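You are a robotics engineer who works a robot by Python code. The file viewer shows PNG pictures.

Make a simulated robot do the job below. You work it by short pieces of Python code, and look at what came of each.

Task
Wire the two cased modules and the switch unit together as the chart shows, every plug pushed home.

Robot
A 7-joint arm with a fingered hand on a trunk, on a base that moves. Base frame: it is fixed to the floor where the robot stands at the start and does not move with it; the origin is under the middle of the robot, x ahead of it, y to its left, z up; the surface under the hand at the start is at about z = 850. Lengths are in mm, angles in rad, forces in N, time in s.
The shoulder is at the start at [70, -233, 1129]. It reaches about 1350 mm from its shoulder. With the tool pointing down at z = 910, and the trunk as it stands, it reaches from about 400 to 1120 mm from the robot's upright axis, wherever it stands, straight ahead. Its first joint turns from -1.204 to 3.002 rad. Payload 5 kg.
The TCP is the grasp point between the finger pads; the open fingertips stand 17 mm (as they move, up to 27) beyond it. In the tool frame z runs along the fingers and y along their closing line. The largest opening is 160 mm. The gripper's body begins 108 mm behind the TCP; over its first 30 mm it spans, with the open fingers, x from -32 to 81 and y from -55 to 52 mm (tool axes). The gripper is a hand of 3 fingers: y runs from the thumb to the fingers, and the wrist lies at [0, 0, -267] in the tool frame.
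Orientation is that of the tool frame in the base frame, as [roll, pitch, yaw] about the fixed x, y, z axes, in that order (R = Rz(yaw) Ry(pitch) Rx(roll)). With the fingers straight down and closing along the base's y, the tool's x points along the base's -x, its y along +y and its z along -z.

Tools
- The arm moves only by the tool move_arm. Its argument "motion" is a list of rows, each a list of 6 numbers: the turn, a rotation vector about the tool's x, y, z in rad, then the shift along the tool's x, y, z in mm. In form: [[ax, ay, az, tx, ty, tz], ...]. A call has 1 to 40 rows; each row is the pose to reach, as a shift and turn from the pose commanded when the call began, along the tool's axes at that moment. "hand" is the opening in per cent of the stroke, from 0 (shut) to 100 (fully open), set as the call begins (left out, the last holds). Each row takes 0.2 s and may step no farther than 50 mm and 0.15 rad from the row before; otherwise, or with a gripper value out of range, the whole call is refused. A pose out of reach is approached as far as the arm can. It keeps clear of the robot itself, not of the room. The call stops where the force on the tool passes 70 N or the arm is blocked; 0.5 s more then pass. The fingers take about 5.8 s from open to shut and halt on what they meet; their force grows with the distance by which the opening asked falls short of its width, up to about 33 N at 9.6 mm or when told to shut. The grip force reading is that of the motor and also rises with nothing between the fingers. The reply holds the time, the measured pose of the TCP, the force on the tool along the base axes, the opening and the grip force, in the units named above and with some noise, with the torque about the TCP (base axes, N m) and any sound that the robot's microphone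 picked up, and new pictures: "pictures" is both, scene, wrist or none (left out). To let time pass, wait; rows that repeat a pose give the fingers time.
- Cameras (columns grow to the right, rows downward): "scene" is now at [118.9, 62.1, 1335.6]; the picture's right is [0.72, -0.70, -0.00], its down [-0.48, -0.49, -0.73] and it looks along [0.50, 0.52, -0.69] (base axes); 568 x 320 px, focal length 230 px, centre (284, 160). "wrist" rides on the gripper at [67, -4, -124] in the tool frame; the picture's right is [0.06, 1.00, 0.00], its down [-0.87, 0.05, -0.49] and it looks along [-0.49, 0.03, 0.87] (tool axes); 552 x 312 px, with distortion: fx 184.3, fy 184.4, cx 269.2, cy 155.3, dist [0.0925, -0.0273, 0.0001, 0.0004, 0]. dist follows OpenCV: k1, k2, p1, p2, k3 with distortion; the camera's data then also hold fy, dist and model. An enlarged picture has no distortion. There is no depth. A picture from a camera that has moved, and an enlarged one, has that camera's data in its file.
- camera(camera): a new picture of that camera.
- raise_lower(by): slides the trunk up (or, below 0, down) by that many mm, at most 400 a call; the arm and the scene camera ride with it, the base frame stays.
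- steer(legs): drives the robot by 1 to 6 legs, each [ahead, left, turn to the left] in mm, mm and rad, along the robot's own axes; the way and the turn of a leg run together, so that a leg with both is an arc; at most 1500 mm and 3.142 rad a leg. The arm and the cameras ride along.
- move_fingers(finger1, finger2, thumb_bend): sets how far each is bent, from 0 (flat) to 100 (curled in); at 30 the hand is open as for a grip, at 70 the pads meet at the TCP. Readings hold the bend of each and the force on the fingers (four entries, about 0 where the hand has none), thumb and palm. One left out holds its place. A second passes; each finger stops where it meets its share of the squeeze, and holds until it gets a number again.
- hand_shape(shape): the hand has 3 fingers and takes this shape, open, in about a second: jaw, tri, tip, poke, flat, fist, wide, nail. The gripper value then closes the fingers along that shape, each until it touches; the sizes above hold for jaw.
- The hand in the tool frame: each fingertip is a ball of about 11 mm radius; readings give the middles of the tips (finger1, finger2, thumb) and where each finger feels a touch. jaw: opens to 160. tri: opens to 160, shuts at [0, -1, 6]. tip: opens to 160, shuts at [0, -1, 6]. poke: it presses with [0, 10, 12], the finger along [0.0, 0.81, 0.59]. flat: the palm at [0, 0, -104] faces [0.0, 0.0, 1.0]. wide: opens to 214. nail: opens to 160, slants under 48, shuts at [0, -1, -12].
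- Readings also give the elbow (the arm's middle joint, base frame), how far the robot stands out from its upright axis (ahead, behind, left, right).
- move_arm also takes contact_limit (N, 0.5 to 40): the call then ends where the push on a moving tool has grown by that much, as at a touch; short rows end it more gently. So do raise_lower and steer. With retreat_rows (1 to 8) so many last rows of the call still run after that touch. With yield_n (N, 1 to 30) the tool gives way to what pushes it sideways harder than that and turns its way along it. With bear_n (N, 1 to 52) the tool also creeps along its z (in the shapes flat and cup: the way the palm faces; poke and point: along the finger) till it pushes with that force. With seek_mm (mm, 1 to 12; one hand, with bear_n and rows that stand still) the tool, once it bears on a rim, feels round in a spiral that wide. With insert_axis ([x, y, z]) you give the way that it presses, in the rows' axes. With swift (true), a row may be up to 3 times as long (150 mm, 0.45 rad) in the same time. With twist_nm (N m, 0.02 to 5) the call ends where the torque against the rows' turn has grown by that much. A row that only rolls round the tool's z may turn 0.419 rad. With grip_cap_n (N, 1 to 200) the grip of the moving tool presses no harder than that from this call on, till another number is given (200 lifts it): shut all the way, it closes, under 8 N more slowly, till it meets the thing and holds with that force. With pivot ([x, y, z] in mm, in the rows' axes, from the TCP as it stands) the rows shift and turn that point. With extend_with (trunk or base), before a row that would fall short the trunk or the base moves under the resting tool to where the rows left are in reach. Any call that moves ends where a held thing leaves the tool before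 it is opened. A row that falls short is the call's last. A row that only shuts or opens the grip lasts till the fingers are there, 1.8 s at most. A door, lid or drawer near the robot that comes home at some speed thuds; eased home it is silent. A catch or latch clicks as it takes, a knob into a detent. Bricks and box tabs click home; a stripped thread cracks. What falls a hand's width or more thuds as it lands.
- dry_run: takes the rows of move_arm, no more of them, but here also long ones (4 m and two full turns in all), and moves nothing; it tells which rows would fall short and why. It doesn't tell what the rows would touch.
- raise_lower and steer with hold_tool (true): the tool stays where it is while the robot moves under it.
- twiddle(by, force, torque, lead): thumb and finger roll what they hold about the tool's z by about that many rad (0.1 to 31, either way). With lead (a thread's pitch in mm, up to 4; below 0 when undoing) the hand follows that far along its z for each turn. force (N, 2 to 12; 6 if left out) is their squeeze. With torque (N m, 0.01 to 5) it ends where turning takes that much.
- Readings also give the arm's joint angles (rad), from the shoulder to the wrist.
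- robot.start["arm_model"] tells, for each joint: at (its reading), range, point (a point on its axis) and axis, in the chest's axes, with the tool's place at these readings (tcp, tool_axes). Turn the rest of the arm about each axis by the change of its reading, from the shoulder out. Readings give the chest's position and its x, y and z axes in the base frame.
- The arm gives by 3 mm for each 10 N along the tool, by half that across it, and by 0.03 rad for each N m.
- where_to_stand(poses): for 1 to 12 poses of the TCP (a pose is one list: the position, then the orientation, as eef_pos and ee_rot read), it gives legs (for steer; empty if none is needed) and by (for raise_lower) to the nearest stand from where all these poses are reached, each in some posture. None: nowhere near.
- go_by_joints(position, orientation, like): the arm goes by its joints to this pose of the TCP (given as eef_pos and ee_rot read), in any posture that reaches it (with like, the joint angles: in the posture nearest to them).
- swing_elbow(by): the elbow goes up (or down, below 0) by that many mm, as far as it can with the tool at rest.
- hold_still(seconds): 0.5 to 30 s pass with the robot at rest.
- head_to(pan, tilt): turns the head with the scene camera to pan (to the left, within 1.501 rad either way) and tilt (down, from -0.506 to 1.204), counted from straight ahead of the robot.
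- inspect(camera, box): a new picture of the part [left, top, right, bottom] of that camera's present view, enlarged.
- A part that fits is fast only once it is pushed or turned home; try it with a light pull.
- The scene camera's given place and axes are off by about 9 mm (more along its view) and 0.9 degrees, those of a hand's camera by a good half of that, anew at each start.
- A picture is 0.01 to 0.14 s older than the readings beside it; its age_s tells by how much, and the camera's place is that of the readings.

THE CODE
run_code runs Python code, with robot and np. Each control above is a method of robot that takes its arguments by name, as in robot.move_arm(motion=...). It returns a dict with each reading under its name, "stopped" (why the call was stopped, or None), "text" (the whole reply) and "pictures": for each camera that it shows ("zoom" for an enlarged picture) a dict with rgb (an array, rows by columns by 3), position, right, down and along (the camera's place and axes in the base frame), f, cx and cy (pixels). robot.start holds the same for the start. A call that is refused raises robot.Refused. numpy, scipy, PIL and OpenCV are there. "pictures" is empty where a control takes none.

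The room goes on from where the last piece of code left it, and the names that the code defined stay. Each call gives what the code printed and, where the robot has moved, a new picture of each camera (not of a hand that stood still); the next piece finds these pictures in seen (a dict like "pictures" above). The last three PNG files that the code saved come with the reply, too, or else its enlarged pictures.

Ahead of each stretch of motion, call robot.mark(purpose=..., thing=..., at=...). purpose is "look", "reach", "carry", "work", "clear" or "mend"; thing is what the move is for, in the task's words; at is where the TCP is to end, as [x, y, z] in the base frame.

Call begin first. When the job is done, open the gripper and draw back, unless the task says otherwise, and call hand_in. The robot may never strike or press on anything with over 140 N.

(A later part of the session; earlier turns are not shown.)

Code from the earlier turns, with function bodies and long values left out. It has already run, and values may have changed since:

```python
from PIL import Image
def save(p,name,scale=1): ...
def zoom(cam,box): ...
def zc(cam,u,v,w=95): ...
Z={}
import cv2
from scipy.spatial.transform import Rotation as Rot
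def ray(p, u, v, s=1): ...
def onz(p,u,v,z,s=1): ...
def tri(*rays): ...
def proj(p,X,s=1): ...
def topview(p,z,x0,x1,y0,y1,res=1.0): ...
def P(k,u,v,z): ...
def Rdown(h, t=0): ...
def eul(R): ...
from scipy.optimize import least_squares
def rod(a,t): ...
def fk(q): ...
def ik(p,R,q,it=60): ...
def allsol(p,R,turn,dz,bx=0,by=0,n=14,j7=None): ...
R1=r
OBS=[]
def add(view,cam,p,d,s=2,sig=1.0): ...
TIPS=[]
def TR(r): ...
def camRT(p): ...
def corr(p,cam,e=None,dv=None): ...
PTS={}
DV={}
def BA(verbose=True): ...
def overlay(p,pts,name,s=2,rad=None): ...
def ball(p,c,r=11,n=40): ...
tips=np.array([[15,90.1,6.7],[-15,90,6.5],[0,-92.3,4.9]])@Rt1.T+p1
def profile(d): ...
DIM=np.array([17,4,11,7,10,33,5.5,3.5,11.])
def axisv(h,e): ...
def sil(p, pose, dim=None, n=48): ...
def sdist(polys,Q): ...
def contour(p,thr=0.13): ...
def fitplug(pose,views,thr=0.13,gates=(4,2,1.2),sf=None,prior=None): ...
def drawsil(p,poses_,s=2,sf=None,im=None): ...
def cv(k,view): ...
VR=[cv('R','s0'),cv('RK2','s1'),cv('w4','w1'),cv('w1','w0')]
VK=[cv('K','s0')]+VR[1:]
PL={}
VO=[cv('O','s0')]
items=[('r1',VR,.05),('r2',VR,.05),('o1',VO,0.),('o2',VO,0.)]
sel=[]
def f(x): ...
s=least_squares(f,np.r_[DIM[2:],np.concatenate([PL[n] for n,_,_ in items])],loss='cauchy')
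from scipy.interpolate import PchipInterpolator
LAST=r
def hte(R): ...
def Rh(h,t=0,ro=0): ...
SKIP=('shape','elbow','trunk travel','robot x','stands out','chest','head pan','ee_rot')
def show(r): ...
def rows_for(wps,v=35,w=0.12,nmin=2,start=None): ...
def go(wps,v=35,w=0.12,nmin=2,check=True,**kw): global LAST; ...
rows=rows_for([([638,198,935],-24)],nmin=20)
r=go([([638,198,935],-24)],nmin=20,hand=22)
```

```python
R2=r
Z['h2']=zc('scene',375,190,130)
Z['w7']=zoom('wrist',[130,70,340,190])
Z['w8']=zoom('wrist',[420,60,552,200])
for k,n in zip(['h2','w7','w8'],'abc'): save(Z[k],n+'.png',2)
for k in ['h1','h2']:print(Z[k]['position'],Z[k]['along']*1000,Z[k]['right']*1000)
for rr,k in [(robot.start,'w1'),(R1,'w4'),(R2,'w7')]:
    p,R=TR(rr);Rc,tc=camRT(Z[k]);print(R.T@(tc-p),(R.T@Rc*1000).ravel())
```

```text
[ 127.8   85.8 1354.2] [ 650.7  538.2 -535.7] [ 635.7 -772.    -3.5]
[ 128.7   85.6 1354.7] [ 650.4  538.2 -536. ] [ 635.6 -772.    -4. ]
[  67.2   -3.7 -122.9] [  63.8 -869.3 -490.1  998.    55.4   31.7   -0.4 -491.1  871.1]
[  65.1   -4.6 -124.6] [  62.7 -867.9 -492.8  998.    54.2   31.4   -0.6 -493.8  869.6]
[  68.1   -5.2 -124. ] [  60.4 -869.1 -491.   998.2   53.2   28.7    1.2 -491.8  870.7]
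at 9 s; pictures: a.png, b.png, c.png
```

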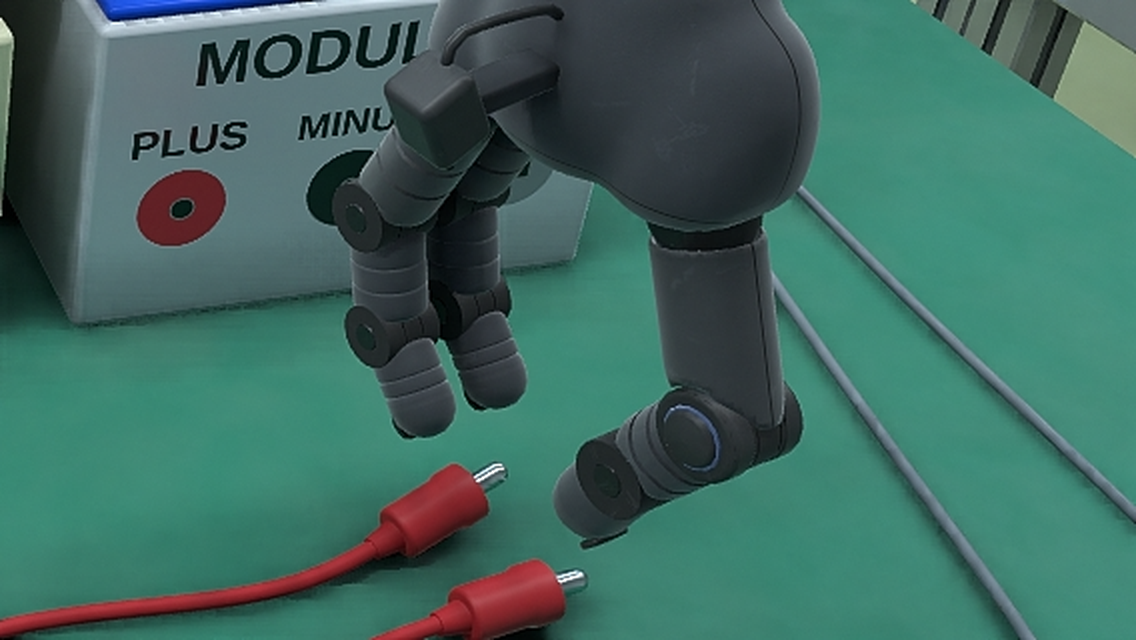

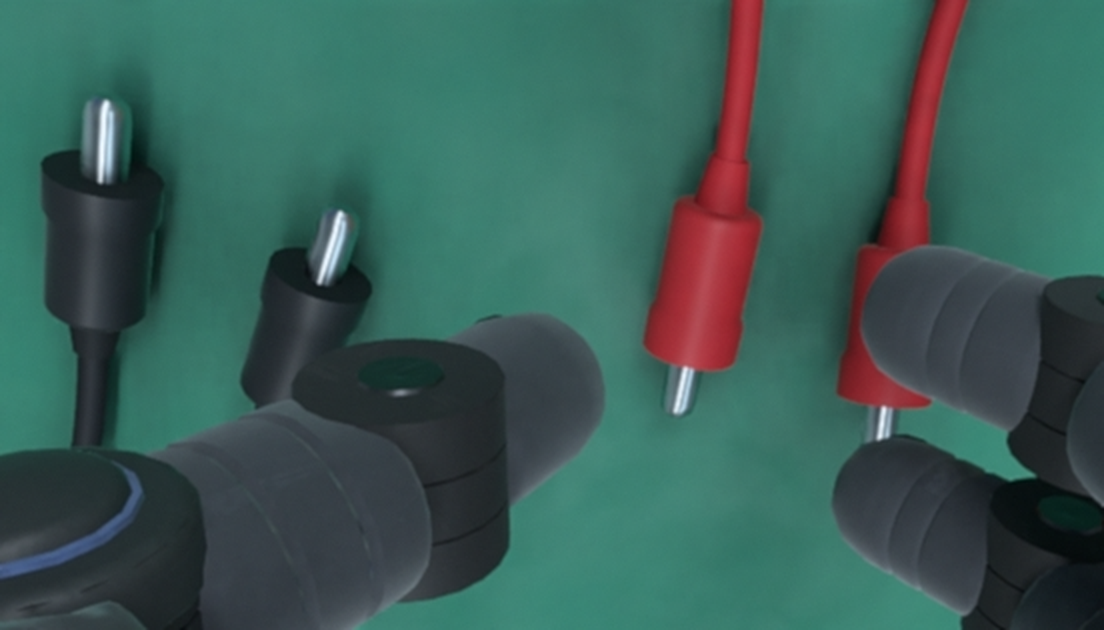

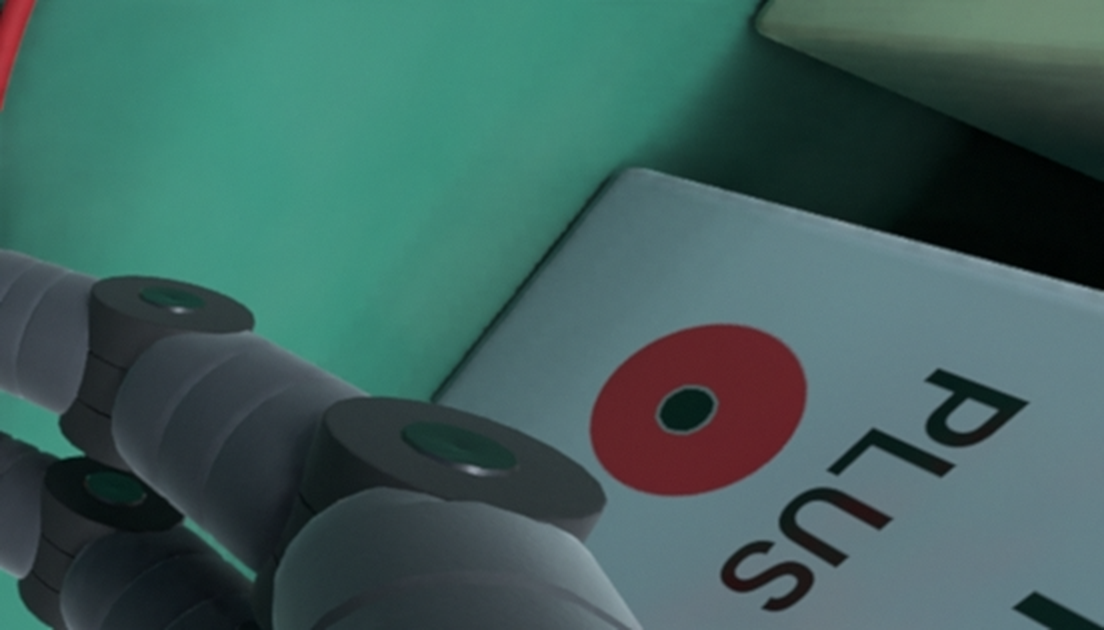

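```python
import inspect as _i
add('w2','wrist',Z['w8'],{'B+':(686.5,410)})
add('w2','wrist',Z['w7'],{'r2t':(677,413),'k1t':(341,213),'k2t':(107,99)},sig=2)
add('s2','scene',Z['h2'],{'B+':(182,208)});add('s2','scene',Z['h2'],{'r1t':(506,470),'r2t':(587,579)},sig=2.5)
Z['A3']=zc('scene',217,215,110);Z['SB3']=zc('scene',320,172,135)
def shift(a,b,u,v,h=22):
    A=np.asarray(a['rgb']).astype(np.float32).mean(2);B=np.asarray(b['rgb']).astype(np.float32).mean(2)
    u,v=int(u),int(v);W=np.float32([[1,0,u-h],[0,1,v-h]])
    cc,W=cv2.findTransformECC(A[v-h:v+h,u-h:u+h],B,W,cv2.MOTION_TRANSLATION,(3,50,1e-5),None,3)
    return W[:,2]-[u-h,v-h]
for o in list(OBS):
    for ka,kb in [('A2','A3'),('SB2','SB3')]:
        if o[2] is Z[ka] and o[3] in ['AD','A+','A-','S-','S+']:
            d=shift(Z[ka],Z[kb],o[4],o[5]);print(o[3],np.round(d,2).tolist());OBS.append(('s2','scene',Z[kb],o[3],o[4]+d[0],o[5]+d[1],1.))
p2,Rt2=TR(R2)
TC=np.array([67,-4.3,-124.]);RC=Rot.from_matrix([TR(rr)[1].T@camRT(Z[k])[0] for rr,k in [(robot.start,'w1'),(R1,'w4'),(R2,'w7')]]).mean().as_matrix()
def toolfromcam(p,dv=None):
    Rc,tc=camRT(corr(p,'wrist',e=np.zeros(6),dv=dv));R=Rc@RC.T;return tc-R@TC,R
BA()
print(DV['w2']*[1,1,1,1e3,1e3,1e3],DV['s2']*[1,1,1,1e3,1e3,1e3])
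pt,Rt=toolfromcam(Z['w7'],DV['w2']);print(pt,hte(Rt),p2)
sv=cv('h2','s2');w7=cv('w7','w2');w8=cv('w8','w2')
for n,a,w,b in [('f1 dist',(366,336),w8,(172,299)),('f1 mid',(357,217),w8,(460,446)),('th dist',(603,481),w7,(402,375)),('th mid',(688,437),w7,(10,510)),('f1 tip',(424,405),w7,(928,312)),('f2 tip',(495,378),w7,(890,500)),('th tip',(594,503),w7,(536,385))]:
    X,e=tri(ray(sv,*a,2),ray(w,*b,2));print(n,Rt.T@(X-pt),e)
VR=[cv('R','s0'),cv('RK2','s1'),cv('w4','w1'),w7]
for n in ['r1','r2']:
    PL[n],e=fitplug(PL[n],VR if n=='r2' else VR[:3]+[sv],thr=-0.05);print(n,PL[n],e)
tips2=np.array(R2['fingertips'])@Rt.T+pt
for p,n in [(sv,'a'),(w7,'b')]:
    im=overlay(p,np.vstack([ball(p,t,rr) for t,rr in zip(tips2,[10,10,12])]),None)
    Image.fromarray(drawsil(p,[PL['r1'],PL['r2']],im=im)).save(n+'.png')
```

```text
AD [-1.33, 1.28]
A+ [-1.23, 1.1]
A- [-1.12, 0.95]
S- [-0.8, 0.54]
S+ [-0.75, 0.49]
cost 10.134332192178267 n 120
scene [ -1.2  -5.  -12.7  10.8   4.8   0.5] [2.  1.8 1.4 3.  2.9 1.8]
wrist [-1.4  0.6  2.6 11.3  7.1 -6.3] [0.7 0.6 0.7 2.3 2.1 2. ]
A+ [371.1 501.1 903.2] [1.1 1.3 1.5]
A- [438.9 483.1 903.2] [1.  1.2 1.5]
AD [303.3 519.  903.2] [1.2 1.5 1.5]
B+ [713.4 359.7 903.2] [1.2 1.  1.5]
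B- [767.2 314.7 903.2] [1.2 0.9 1.5]
BD [821.1 269.8 903.2] [1.4 1.  1.5]
S+ [629.3 431.8 903.2] [1.1 1.1 1.5]
S- [565.6 480.9 903.2] [1.1 1.2 1.5]
k1t [602.  129.1 860.2] [1.  0.9 1.5]
k2t [567.5  98.6 861.4] [0.9 0.9 1.4]
r1t [691.7 214.9 869.1] [1.3 1.  1.8]
r2t [668.6 175.7 859.5] [1.1 0.9 1.6]
[ 0.1  0.3  0.2 -0.1  0.   0. ] [ 0.1  0.1  0.1 -0.1  0.1 -0.1]
[637.8 198.4 936.4] [-23.8   0.1   0.1] [638.9 199.1 936.5]
f1 dist [ 27.5  46.4 -12.1] [0.0, 0.0]
f1 mid [ 29.1  57.7 -52.5] [0.0, 0.0]
th dist [ 14.1 -39.4 -16.3] [0.2, 0.2]
th mid [ 16.7 -61.6 -52.5] [0.0, 0.0]
f1 tip [17.9 26.4  5.2] [0.3, 0.3]
f2 tip [-13.   26.3   6.2] [0.1, 0.1]
th tip [  0.7 -28.5   8.4] [0.9, 0.9]
r1 [678.2 221.9 864.3 -24.3  13.9] 0.2895476534828219
r2 [655.6 184.5 858.4 -31.4   1.4] 0.26856133350924144
at 9 s; pictures: a.png, b.png
```

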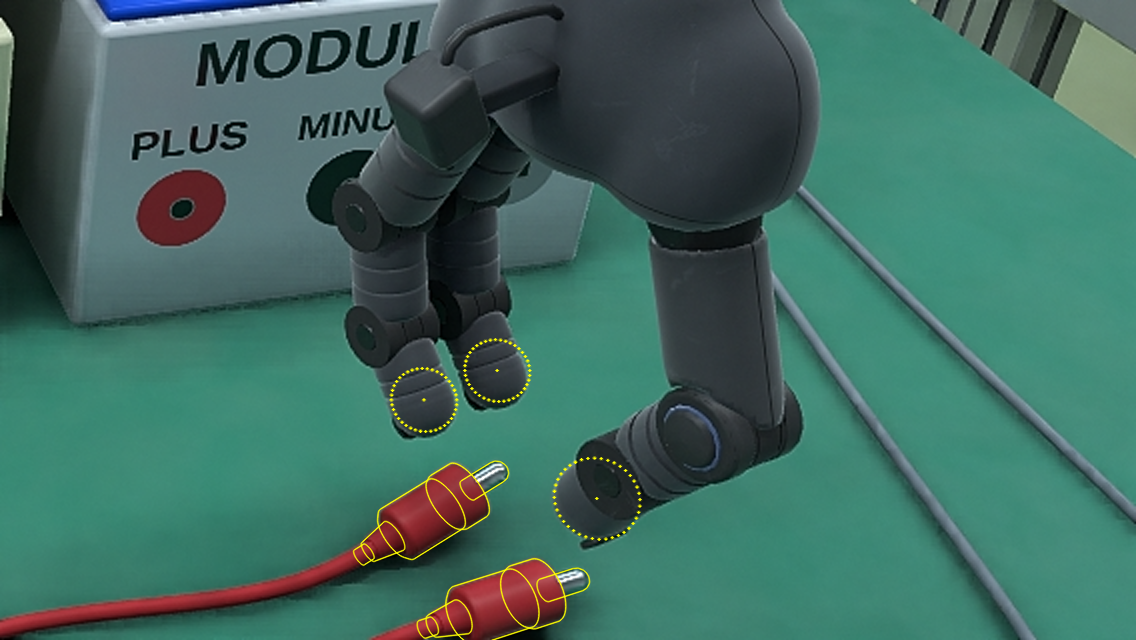

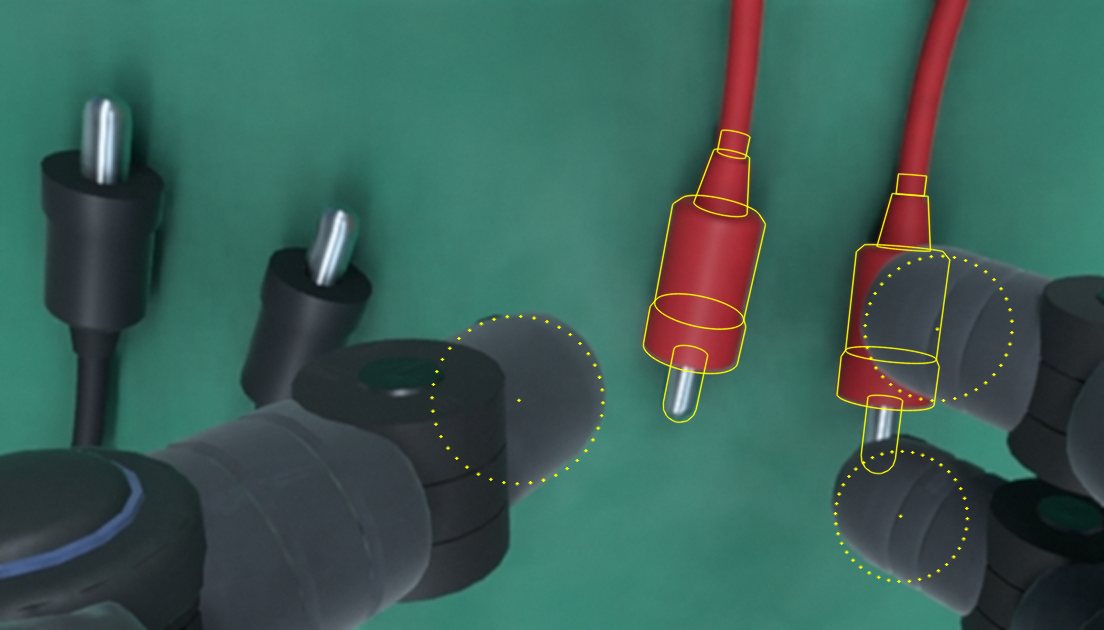

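```python
def ontoolx(p,u,v,x,pt,Rt,s=2):
    o,d=ray(p,u,v,s);o=Rt.T@(o-pt);d=Rt.T@d;return o+d*(x-o[0])/d[0]
print(ontoolx(sv,605,539,0,pt,Rt),ontoolx(sv,583,546,7,pt,Rt),ontoolx(sv,627,531,-7,pt,Rt),ontoolx(sv,405,438,21,pt,Rt))
s1v=cv('h1','s1');pa,Ra=toolfromcam(Z['w4'],DV['w1'])
print(ontoolx(s1v,153,551,20,pa,Ra),ontoolx(s1v,219,436,27.5,pa,Ra),ontoolx(s1v,883,571,6,pa,Ra),ontoolx(s1v,872,451,14,pa,Ra))
Z['h3']=zc('scene',368,207,60);save(Z['h3'],'a.png',2)
```

```text
[  0.  -35.8  16.9] [  7.  -34.1  18.1] [ -7.  -37.4  15.4] [21.  28.  19.4]
[20.  99.5 15.2] [ 27.5  86.2 -18.1] [   6.  -102.7   14.8] [ 14.  -85.9 -17.7]
at 9 s; pictures: a.png
```

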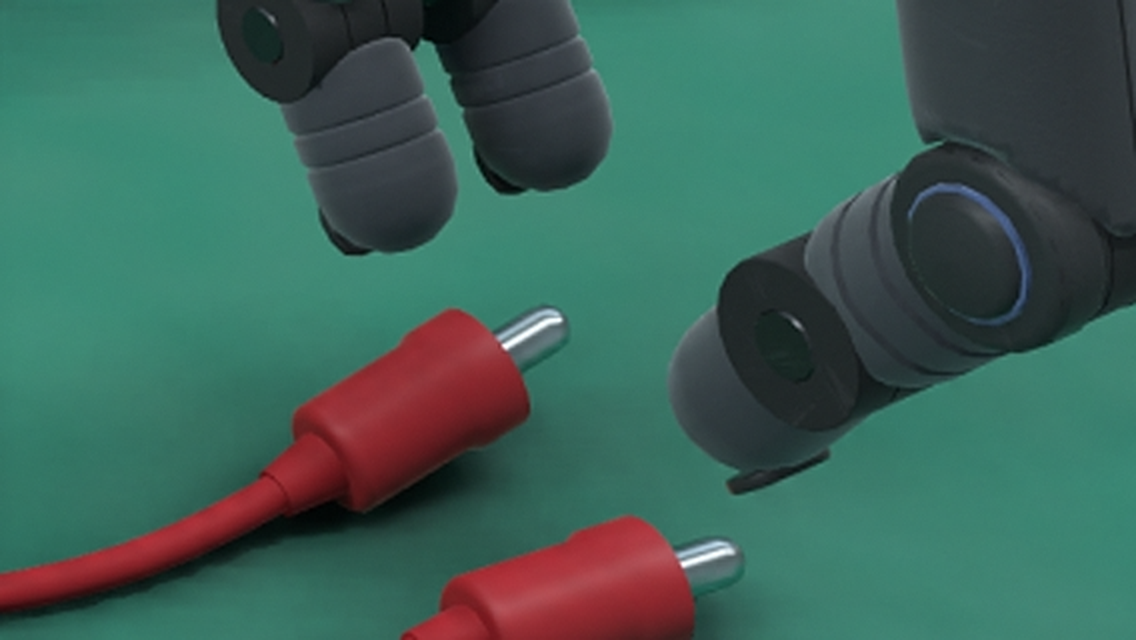

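```python
EST=(np.array([638.1,198.5,936.2]),Rh(-23.8,0.1,0.1))
ZT=847.8
def upd(r,rows=None,g=0.3):
    global LAST,EST
    pm,Rm=TR(r)
    if rows is not None and not r['stopped']:
        p=EST[0]+EST[1]@np.array(rows[-1][3:]);R=EST[1]@Rot.from_rotvec(rows[-1][:3]).as_matrix()
        if np.linalg.norm(pm-p)>4:print('!! off by',pm-p);g=1
        EST=(p+g*(pm-p),R@Rot.from_rotvec(g*Rot.from_matrix(R.T@Rm).as_rotvec()).as_matrix())
    else: EST=(pm,Rm)
    LAST=r;show(r);return r
def go(wps,v=35,w=0.12,nmin=2,check=True,hold=0,**kw):
    rows=rows_for(wps,v,w,nmin,start=EST);rows+= [rows[-1]]*hold
    if check:
        d=robot.dry_run(motion=rows)
        if 'every row is in reach' not in d['text']: raise Exception(d['text'])
    return upd(robot.move_arm(motion=rows,**kw),rows)
def graspframe(pl,psi,t,tips,sT=-27.5):
    # returns tool angles and a function giving the TCP for (lateral place of a tip, height of TCP)
    d=axisv(pl[3],0);n=np.array([-d[1],d[0],0]);a=[pl[3]+psi,t,0];R=Rh(*a);W=np.array(tips)@R.T
    def f(i,lat,z):
        p=pl[:3]+d*(sT*np.cos(np.radians(pl[4]))-W[2]@d)
        p=p+n*((lat-W[i]@n) if i is not None else lat-((W[1]@n-10)+(W[2]@n+12))/2);p[2]=z;return p
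    return a,f
TP30=[[16,25.3,5.6],[-15,25.3,5.6],[0.3,-27,5]]
a,f=graspframe(PL['r2'],11,2,TP30)
za=858+5.1
print(a,f(1,23,za+28),f(1,19.5,za+11.5),f(1,13.5,za+6))
go([(f(1,22,za+28),a)],v=20,hand=19)
r=go([(f(1,19.5,za+11.5),a),(f(1,13.5,za+6.2),a)],v=4,contact_limit=4)
def look(cam,X,w):
    p=robot.camera(camera=cam)['pictures'][cam];u,v=proj(corr(p,cam),X)[0];return zc(cam,u,v,w)
Z['t1']=look('scene',EST[0],95);Z['t2']=look('wrist',EST[0],150);save(Z['t1'],'a.png',2);save(Z['t2'],'b.png',2)
```

```text
[np.float64(-20.38606884567395), 2, 0] [625.4 197.4 891.1] [623.6 194.4 874.6] [620.5 189.2 869.1]
time_s: 10.6 | eef_pos: [624.9, 196.6, 891.9] | force: [0.1, 0.0, 0.7] | ft_torque: [-0.04, -0.01, 0.01] | finger_gap: 29.7 | grasp_force: 0.1 | bend: [63.0, 62.0, 62.0] | finger forces: [0.1, 0.1, 0.1, 0.0, 0.0, 0.0] | fingertips: [[14.8, 24.8, 5.3], [-15.0, 25.7, 6.1], [0.2, -27.3, 5.3]] | joint angles: [2.222, 0.506, -2.142, 2.122, -1.117, 0.342, 2.379] | joints allow a turn about the tool's z of: [0.524, -5.411] | hte [-20.7   1.6  -0.1] | stopped None
time_s: 13.1 | eef_pos: [619.9, 189.4, 870.7] | force: [0.7, -0.3, 1.6] | ft_torque: [0.02, -0.04, -0.01] | finger_gap: 30.2 | grasp_force: 0.1 | bend: [62.0, 62.0, 62.0] | finger forces: [1.1, 0.1, 0.0, 0.0, 0.0, 0.0] | fingertips: [[15.0, 25.3, 6.6], [-15.0, 25.7, 6.1], [0.2, -27.3, 5.3]] | touch: [[21.3, 23.9, 19.4], -, -] | joint angles: [2.194, 0.511, -2.147, 2.149, -1.112, 0.291, 2.398] | joints allow a turn about the tool's z of: [0.524, -5.411] | hte [-20.6   2.1  -0.1] | stopped None
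at 13 s; pictures: scene, wrist, a.png, b.png
```

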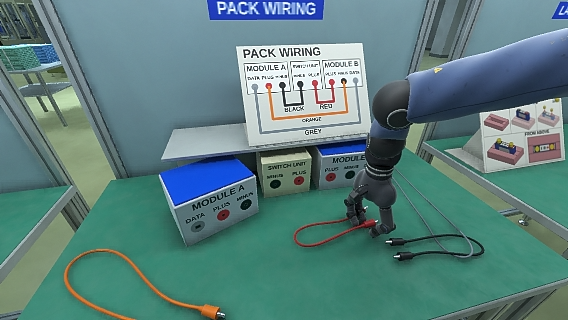

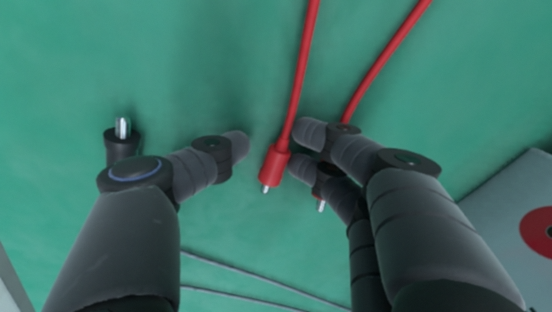

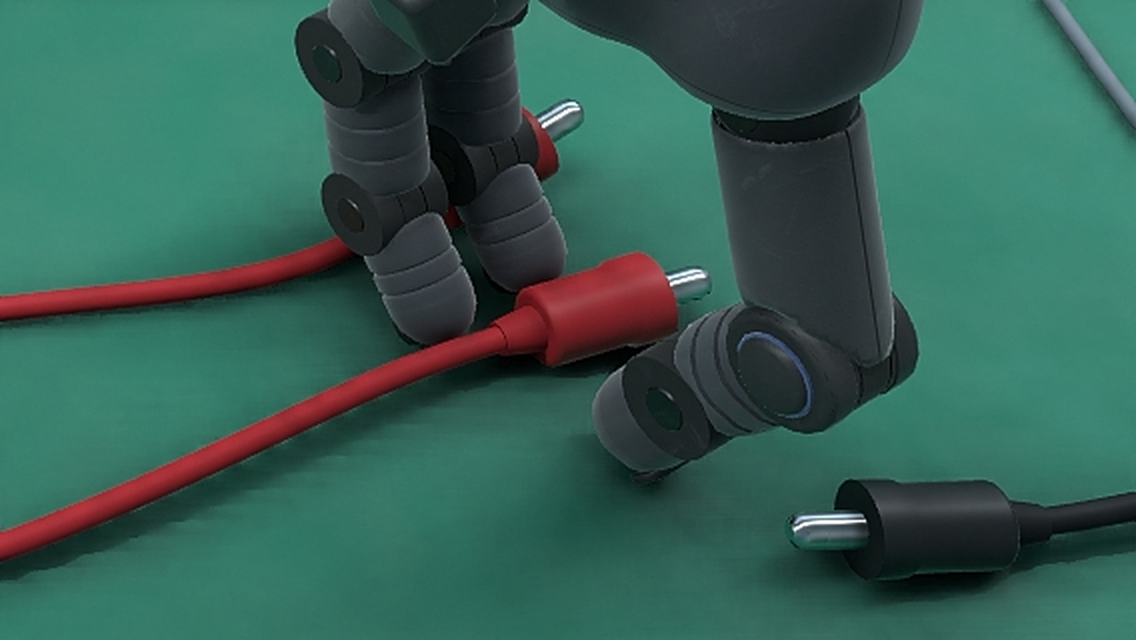

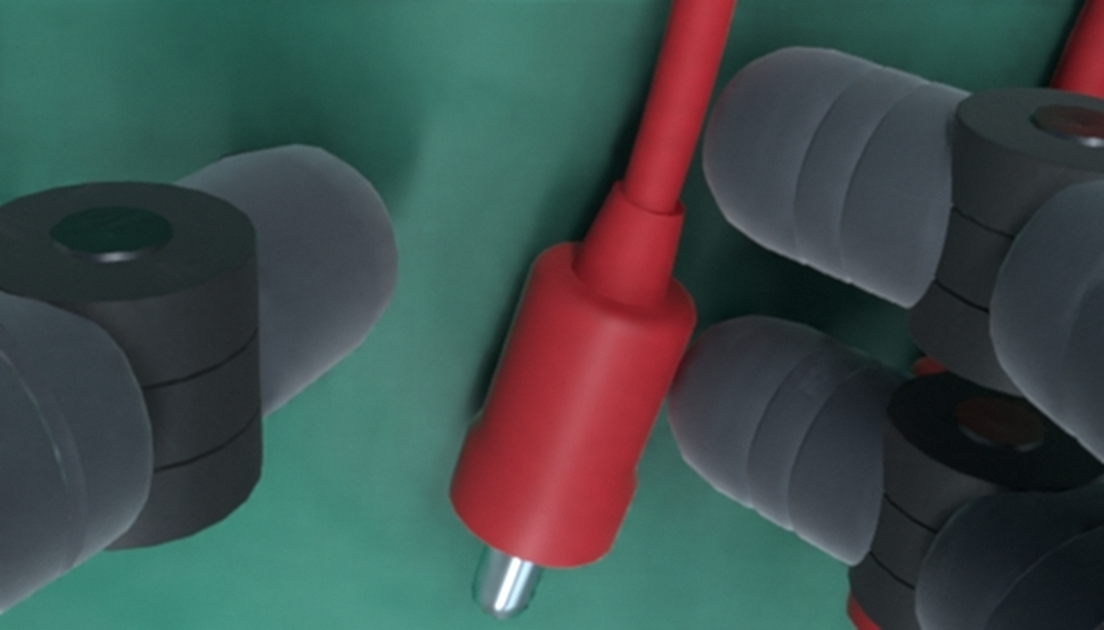

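```python
R3=r;ZT=850.
def ballcentre(p,cam,c,rad,uvs,s=2):
    pc=corr(p,cam);L=np.linalg.norm(c-pc['position']);D=np.array([ray(pc,u,v,s)[1] for u,v in uvs])
    return least_squares(lambda x:np.arccos(D@ray(pc,*x)[1])*L-rad,proj(pc,c)[0]).x
def addtips(view,cam,p,pose,tp,d,sig):
    for i,uvs in d.items():
        c=pose[0]+pose[1]@np.array(tp[i]);uv=ballcentre(p,cam,c,[10.2,10.2,12][i],uvs);print(view,i,uv*2,proj(corr(p,cam),c,2)[0])
        TIPS.append((view,cam,p,c,uv[0],uv[1],sig))
tp=[[15,25.2,6],[-15,25.5,6],[0,-27.2,5.2]]
TIPS[:]=[t for t in TIPS if t[1]=='scene']
def toolcam(p):
    q=dict(p);q.update(position=TC,right=RC[:,0],down=RC[:,1],along=RC[:,2]);return q
I0=(np.zeros(3),np.eye(3))
addtips('wt','wrist',toolcam(Z['t2']),I0,tp,{0:[(702,150),(795,46),(735,72),(730,220)],1:[(668,395),(758,315),(697,336),(697,467)],2:[(398,255),(295,144),(372,185),(372,330)]},2)
addtips('wt','wrist',toolcam(Z['w5']),I0,[[15,90.2,6.4],[-15,90.2,6.4]],{0:[(853,320),(940,244),(880,267)],1:[(783,507),(860,445),(808,460)]},2)
addtips('wt','wrist',toolcam(Z['wt']),I0,[0,0,[0,-92.3,4.9]],{2:[(692,280),(568,163),(655,197),(678,335)]},2)
addtips('s3','scene',Z['t1'],(np.r_[EST[0][:2],870.1],EST[1]),tp,{0:[(477,305),(436,342),(398,325),(466,331)],1:[(567,255),(493,282),(512,291)],2:[(592,417),(636,471),(607,380),(607,455)]},2)
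print(Z['t1']['position'],Z['t1']['along']*1000)
BA()
def wtool(p): return corr(toolcam(p),'wrist',dv=DV.get('wt'))
def wworld(p,pose=None):
    pose=pose or EST;q=wtool(p)
    q.update(position=pose[0]+pose[1]@q['position'],**{k:pose[1]@q[k] for k in('right','down','along')});return q
def report(pl,tips=None,pose=None):
    pose=pose or EST;d=axisv(*pl[3:5]);n=np.cross([0,0,1],d);n/=np.linalg.norm(n);up=np.cross(d,n)
    W=np.array(tips or LAST['fingertips'])@pose[1].T+pose[0]-pl[:3]
    print('plug',pl,'psi',round(hte(pose[1])[0]-pl[3],1),'tips (s,lat,up)',(W@np.stack([d,n,up],1)).round(1).tolist())
V=[corr(Z['t1'],'scene',dv=DV['s3']),wworld(Z['t2'])]
pl,e=fitplug(PL['r2']+[-3,-5,2,0,0],V,thr=-0.15,gates=(5,3,2,1));report(pl,tp)
for p,n in zip(V,'ab'):Image.fromarray(drawsil(p,[pl])).save(n+'.png')
```

```text
wt 0 [804.4 148.5] [803.8 169.6]
wt 1 [761.2 404.4] [761.7 422.4]
wt 2 [281.1 258.7] [278.8 274.5]
wt 0 [941.3 321.7] [945.9 335.1]
wt 1 [860.7 514.6] [865.9 525.2]
wt 2 [566.1 275.5] [559.6 296. ]
s3 0 [432.3 298.7] [438.8 292.5]
s3 1 [522.3 251. ] [527.7 241.7]
s3 2 [647.9 420.1] [655.7 412.7]
[ 128.7   85.8 1354.5] [ 650.4  538.2 -536. ]
cost 13.251374171002244 n 132
scene [ -0.3  -5.5 -11.7  11.6   5.2  -0.2] [1.9 1.8 1.2 2.7 3.  1.7]
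wrist [-0.8  2.4  1.9 12.2  5.4 -7.4] [0.6 0.7 0.6 2.3 2.  1.8]
A+ [372.3 500.3 904.1] [1.  1.2 1.3]
A- [440.  482.6 904.1] [1.  1.2 1.3]
AD [304.5 518.1 904.1] [1.1 1.4 1.3]
B+ [714.3 359.5 904.1] [1.2 1.  1.3]
B- [768.1 314.7 904.1] [1.3 0.9 1.3]
BD [821.9 269.9 904.1] [1.4 1.  1.3]
S+ [630.2 431.4 904.1] [1.1 1.1 1.3]
S- [566.6 480.4 904.1] [1.1 1.2 1.3]
k1t [602.9 129.1 861.5] [0.9 0.7 1.4]
k2t [568.4  98.5 862.8] [0.8 0.7 1.3]
r1t [692.6 214.8 870.1] [1.3 0.9 1.7]
r2t [669.5 175.6 860.7] [1.1 0.8 1.5]
plug [653.4 179.4 861.4 -32.3   3.3] psi 11.9 tips (s,lat,up) [[-52.7, 12.2, 4.8], [-23.4, 18.7, 4.2], [-27.2, -36.0, 4.7]]
at 13 s; pictures: a.png, b.png
```

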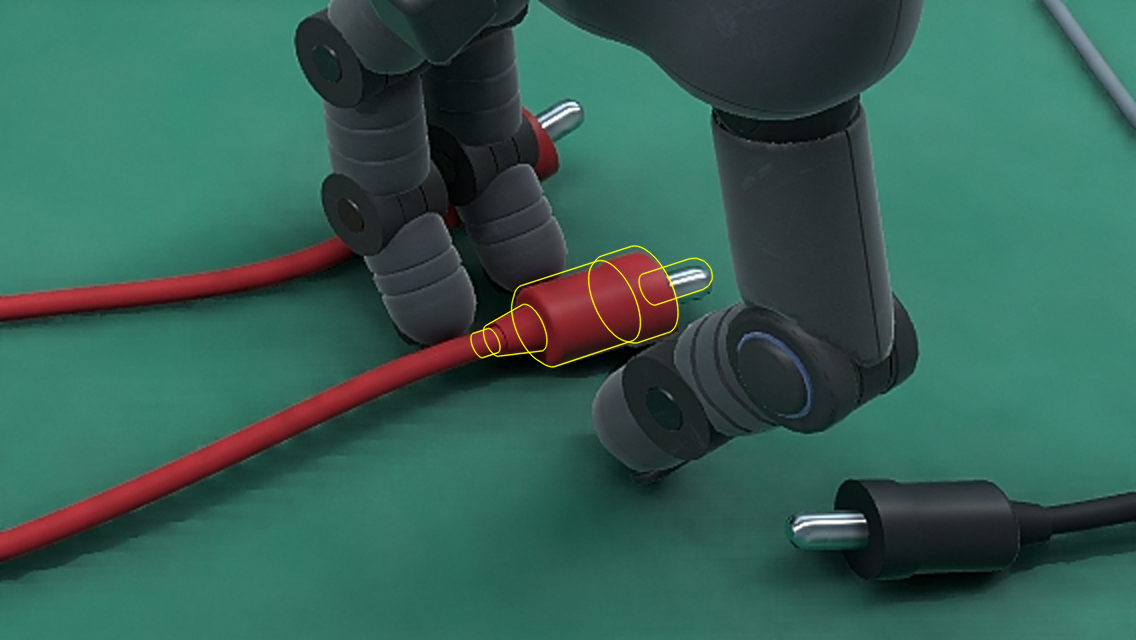

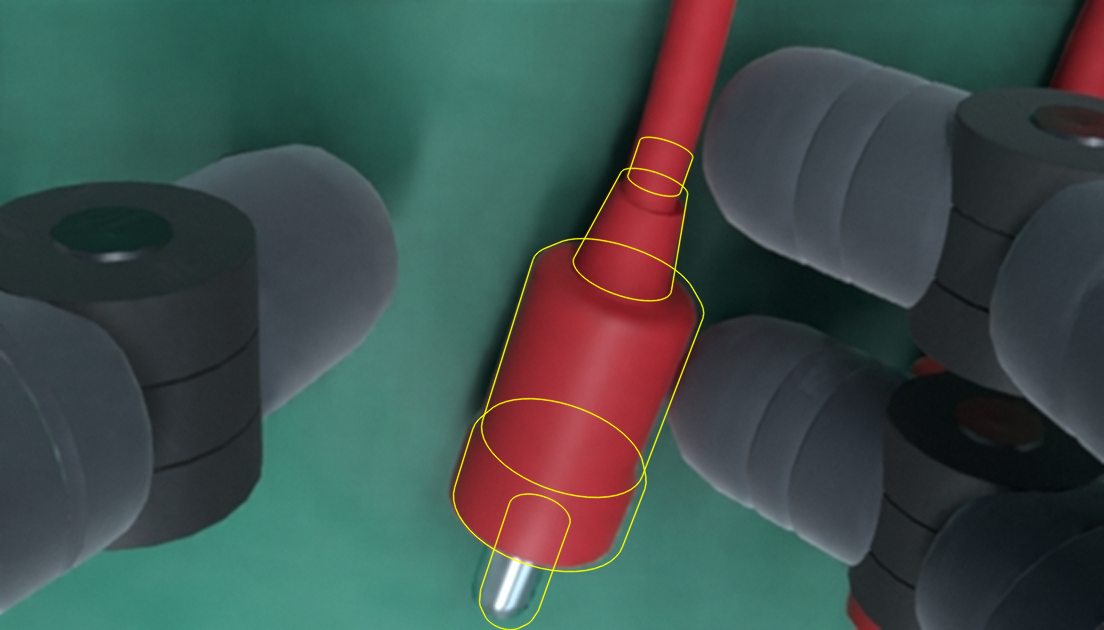

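```python
d=axisv(pl[3],0)
r=go([(EST[0]+1.5*d+[0,0,0.2],hte(EST[1]))],hold=4,hand=0,grip_cap_n=15)
def both(X=None,ws=95,ww=150):
    X=EST[0]+EST[1]@[-12,0,8] if X is None else X
    Z['t1']=look('scene',X,ws);Z['t2']=look('wrist',X,ww);save(Z['t1'],'a.png',2);save(Z['t2'],'b.png',2)
both()
```

```text
time_s: 16.0 | eef_pos: [620.9, 187.6, 869.0] | force: [-0.7, 0.2, 0.5] | mean force: [-0.43, 0.07, 1.04] | ft_torque: [-0.01, -0.04, -0.02] | finger_gap: 8.5 | grasp_force: 10.6 | bend: [71.0, 67.0, 66.0] | finger forces: [1.0, 5.4, 0.1, 0.0, 9.2, 0.0] | fingertips: [[14.5, 6.5, 5.5], [-14.6, 16.1, 5.9], [-0.1, -19.1, 4.1]] | touch: [[10.3, 1.6, 9.8], [-16.2, 9.5, 8.7], [-4.7, -10.6, 7.4]] | joint angles: [2.194, 0.511, -2.149, 2.149, -1.114, 0.29, 2.396] | joints allow a turn about the tool's z of: [0.524, -5.411] | hte [-20.6   2.2  -0.1] | stopped None
at 16 s; pictures: scene, wrist, a.png, b.png
```

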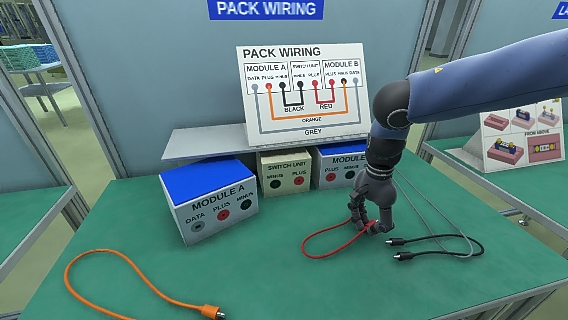

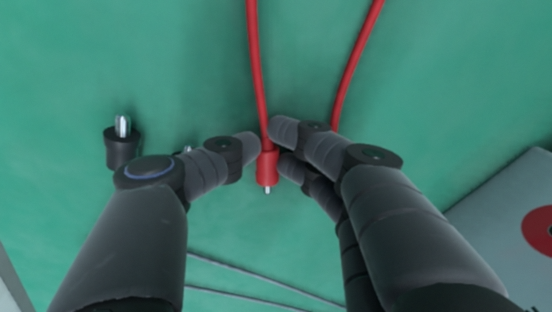

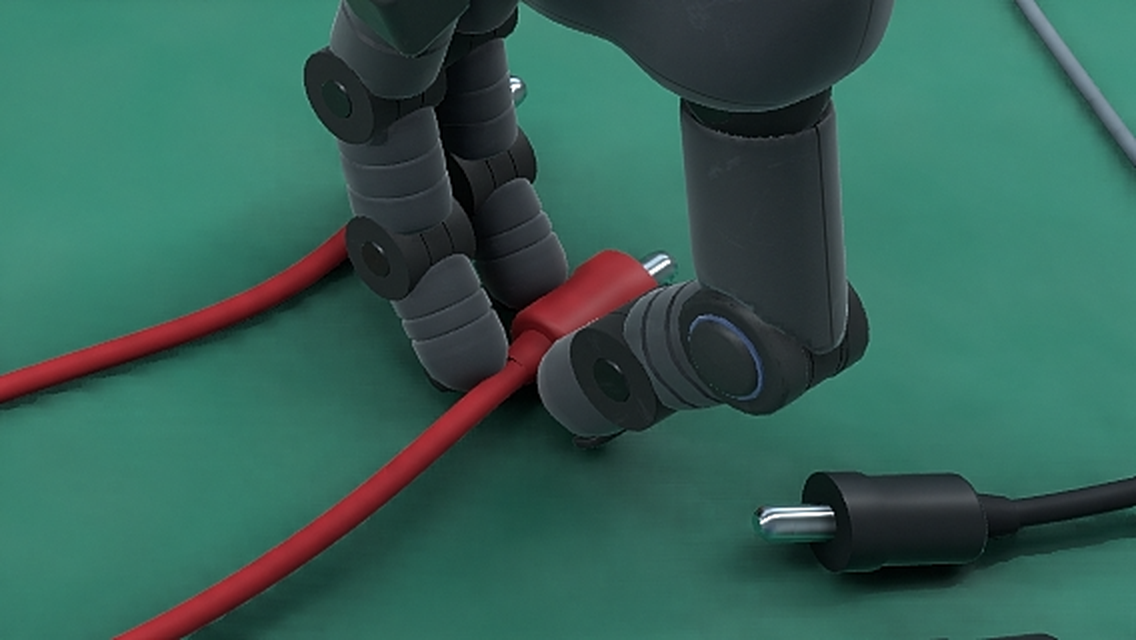

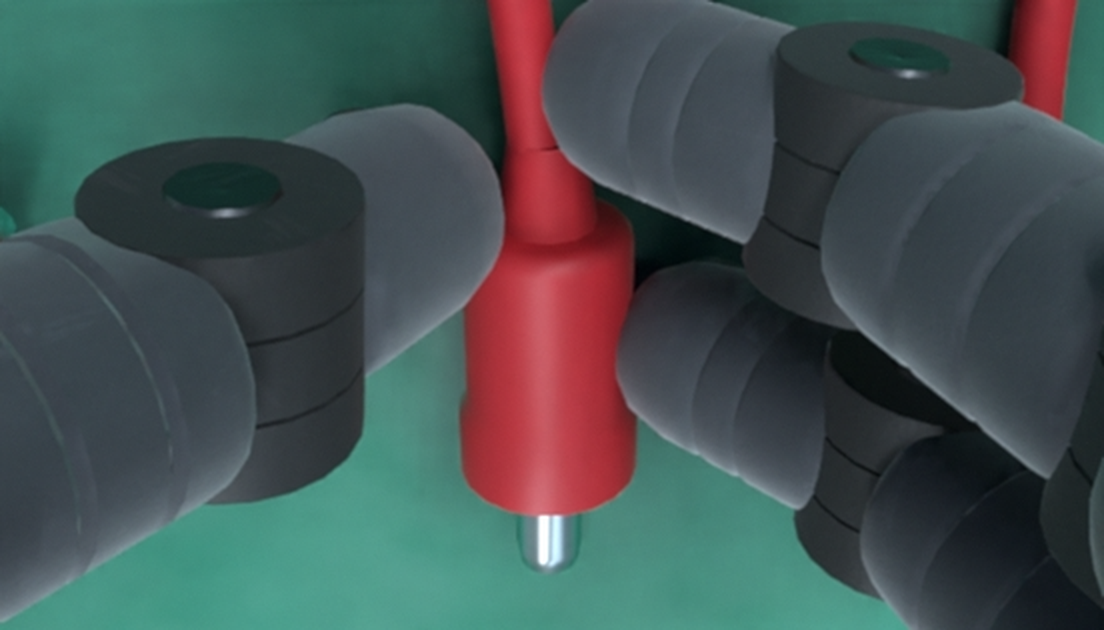

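```python
from scipy.ndimage import map_coordinates
def samp(im,P_): return np.stack([map_coordinates(im[...,c],[P_[...,1]-.5,P_[...,0]-.5],order=1,mode='nearest') for c in range(3)],-1)
def gr(c): return (c[...,1]-c[...,0])/(c[...,1]+c[...,0]+6)
INS={'red':lambda c:gr(c)<-0.15,'black':lambda c:(gr(c)<0.16)&(c.mean(-1)<110),'grey':lambda c:(gr(c)<0.15)&(gr(c)>-0.1)}
OUT={'red':lambda c:gr(c)>0.12,'black':lambda c:gr(c)>0.15,'grey':lambda c:gr(c)>0.15}
def outline(polys,step):
    Q=[];N=[];I=[]
    for i,P_ in enumerate(polys):
        Pc=np.vstack([P_,P_[:1]]);L=np.r_[0,np.cumsum(np.linalg.norm(np.diff(Pc,axis=0),axis=1))];t=np.arange(0,L[-1],step)
        q=np.stack([np.interp(t,L,Pc[:,0]),np.interp(t,L,Pc[:,1])],1);j=np.clip(np.searchsorted(L,t,side='right')-1,0,len(P_)-1)
        e=np.diff(Pc,axis=0)[j];n=np.stack([e[:,1],-e[:,0]],1);n/=np.linalg.norm(n,axis=1)[:,None]+1e-9
        n*=np.sign(((q-P_.mean(0))*n).sum(1))[:,None]
        k=sdist([o for m,o in enumerate(polys) if m!=i],q)>0.5
        Q.append(q[k]);N.append(n[k]);I.append(np.full(k.sum(),i))
    return np.vstack(Q),np.vstack(N),np.concatenate(I)
EDG={}
def fit2(pose,views,col,gates=(4,2.5,1.5,1),sf=None,prior=None,anyout=False,picks=None,pin=True):
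    sf=sf or sil;pose=np.array(pose,float);ims=[cv2.GaussianBlur(np.asarray(p['rgb']).astype(np.float32),(0,0),0.7) for p in views]
    for g in gates:
        sel=[]
        for vi,(p,im) in enumerate(zip(views,ims)):
            k=p['f']/((pose[:3]-p['position'])@p['along']);polys=sf(p,pose);Q,N,I=outline(polys,max(1.0*k,1.5))
            t=np.arange(-g*k-1,g*k+1.01,0.25);C=samp(im,Q[:,None]+t[None,:,None]*N[:,None])
            G=np.linalg.norm(C[:,4:]-C[:,:-4],axis=2);tt=t[2:-2];X=Q[:,None]+tt[None,:,None]*N[:,None]
            ok=INS[col](samp(im,X-2.5*N[:,None]))
            if not anyout: ok&=OUT[col](samp(im,X+2.5*N[:,None]))
            ok[I==0]=pin and g<=1.5;ok[I==len(polys)-1]=False
            G=G*ok;j=G.argmax(1);m=(G.max(1)>5)&(j>0)&(j<len(tt)-1)
            E=X[np.arange(len(Q)),j][m];H,W=im.shape[:2];E=E[(E[:,0]>3)&(E[:,1]>3)&(E[:,0]<W-3)&(E[:,1]<H-3)]
            if picks and vi in picks:E=np.vstack([E]+[np.array(picks[vi])/2.]*4)
            sel.append((p,E,k));EDG[vi]=E
        def f(x):
            r=[sdist(sf(p,x),Q)/k/0.25 for p,Q,k in sel if len(Q)]
            if prior: r.append(prior(x))
            return np.concatenate(r)
        s=least_squares(f,pose,loss='cauchy',f_scale=max(1,g/1.2),max_nfev=25);pose=s.x
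    return pose,round(float(np.median(np.abs(s.fun))*0.25),2)
def showfit(V,poses_,sf=None):
    for vi,(p,n) in enumerate(zip(V,'abc')):
        im=drawsil(p,poses_,sf=sf)
        for e in EDG.get(vi,[]):cv2.circle(im,(int(e[0]*2),int(e[1]*2)),1,(0,255,255),-1)
        Image.fromarray(im).save(n+'.png')
def sild(p,x): return sil(p,x[:5],np.r_[x[5:8],DIM[3],x[8:10],DIM[6:]])
DIM[:]=[16,3.6,10.3,8,9.5,32,5.5,3.6,10]
x,e=fit2(np.r_[pl,DIM[[0,1,2,4,5]]],V,'red',sf=sild,gates=(2,1.5,1,1),prior=lambda x:np.repeat((x[5:]-DIM[[0,1,2,4,5]])/1.0,3));print(np.round(x,2).tolist(),e)
Vo=[cv('O','s0')]
for n in['o1','o2']:
    o=Vo[0]['position'];PL[n][:3]=o+(PL[n][:3]-o)*(861-o[2])/(PL[n][2]-o[2])
    y,e=fit2(np.r_[PL[n],DIM[[0,1,2,4,5]]],Vo,'red',sf=sild,gates=(2,1.5,1,1),prior=lambda x:np.full(100,(x[2]-861)/0.3));print(np.round(y,2).tolist(),e)
def curviews(): return [corr(Z['t1'],'scene'),wworld(Z['t2'])]
V=curviews()
pl2,e=fit2(np.r_[EST[0]+EST[1]@[-36,-1,9],-20,0],V,'red');report(pl2);showfit(V,[pl2])
```

```text
[653.01, 178.57, 860.66, -33.85, 3.12, 15.2, 2.75, 10.37, 9.53, 32.37] 0.12
[217.16, 329.71, 861.0, -65.6, 0.98, -4.7, 8.95, 10.49, 9.5, 32.13] 0.0
[180.57, 313.69, 861.0, -65.88, 1.1, 15.15, 0.25, 10.45, 9.42, 32.28] 0.0
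plug [653.  176.6 860.6 -16.1  -2.1] psi -4.4 tips (s,lat,up) [[-47.5, 9.9, 1.3], [-17.8, 17.3, 3.0], [-35.0, -16.7, 3.7]]
at 16 s; pictures: a.png, b.png
```

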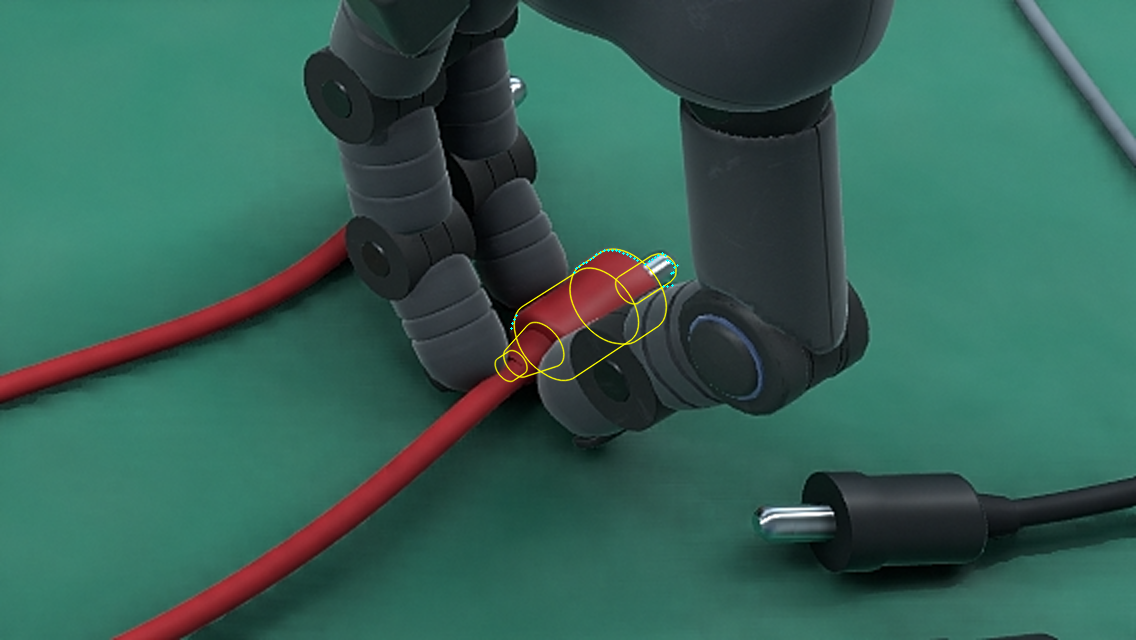

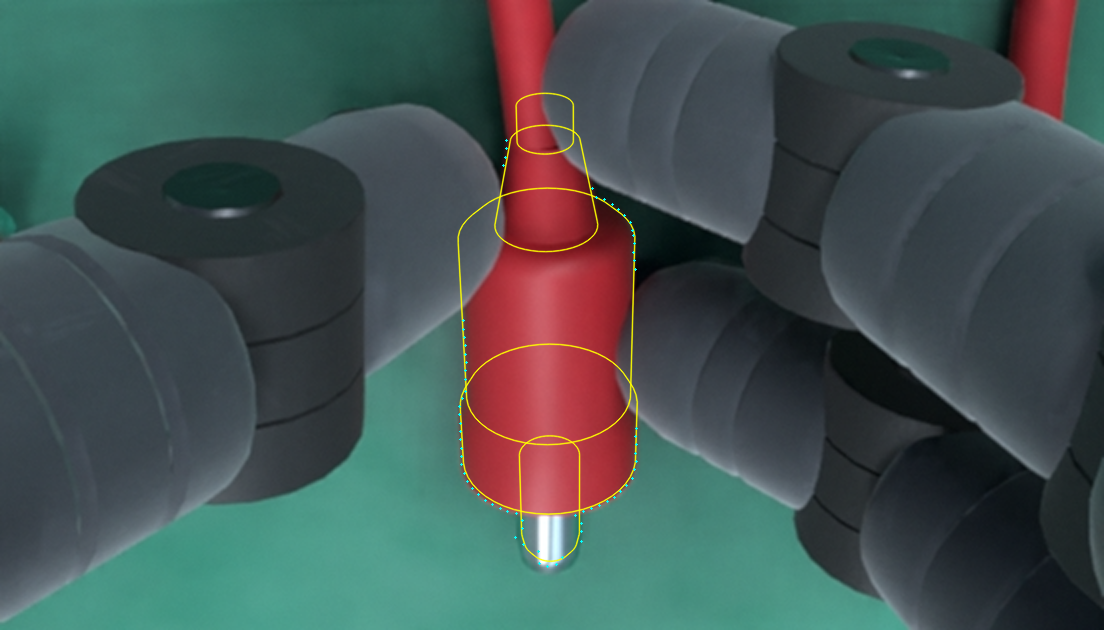

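```python
DIM[:]=[16.3,3.6,10.4,8,9.5,32.1,5.4,3.7,9.7]
robot.mark(purpose='mend',thing='red lead, first plug: grip it more securely',at=EST[0].tolist())
def fingers(**kw):
    global LAST
    LAST=robot.move_fingers(**kw);show(LAST);return LAST
r=fingers(finger1=61,finger2=63,thumb_bend=63)
both();V=curviews()
```

```text
time_s: 17.3 | eef_pos: [620.9, 187.4, 869.4] | force: [-0.8, -0.2, -0.2] | mean force: [-0.1, 0.01, 0.14] | ft_torque: [0.01, 0.02, 0.01] | finger_gap: 37.0 | grasp_force: 0.1 | bend: [63.0, 63.0, 63.0] | finger forces: [0.0, 0.0, 0.0, 0.0, 0.0, 0.0] | fingertips: [[15.3, 23.8, 5.7], [-14.3, 25.3, 6.4], [-0.6, -26.3, 5.4]] | joint angles: [2.194, 0.513, -2.147, 2.149, -1.114, 0.291, 2.395] | hte [-20.6   2.1  -0.1] | stopped None
at 17 s; pictures: scene, wrist, a.png, b.png
```

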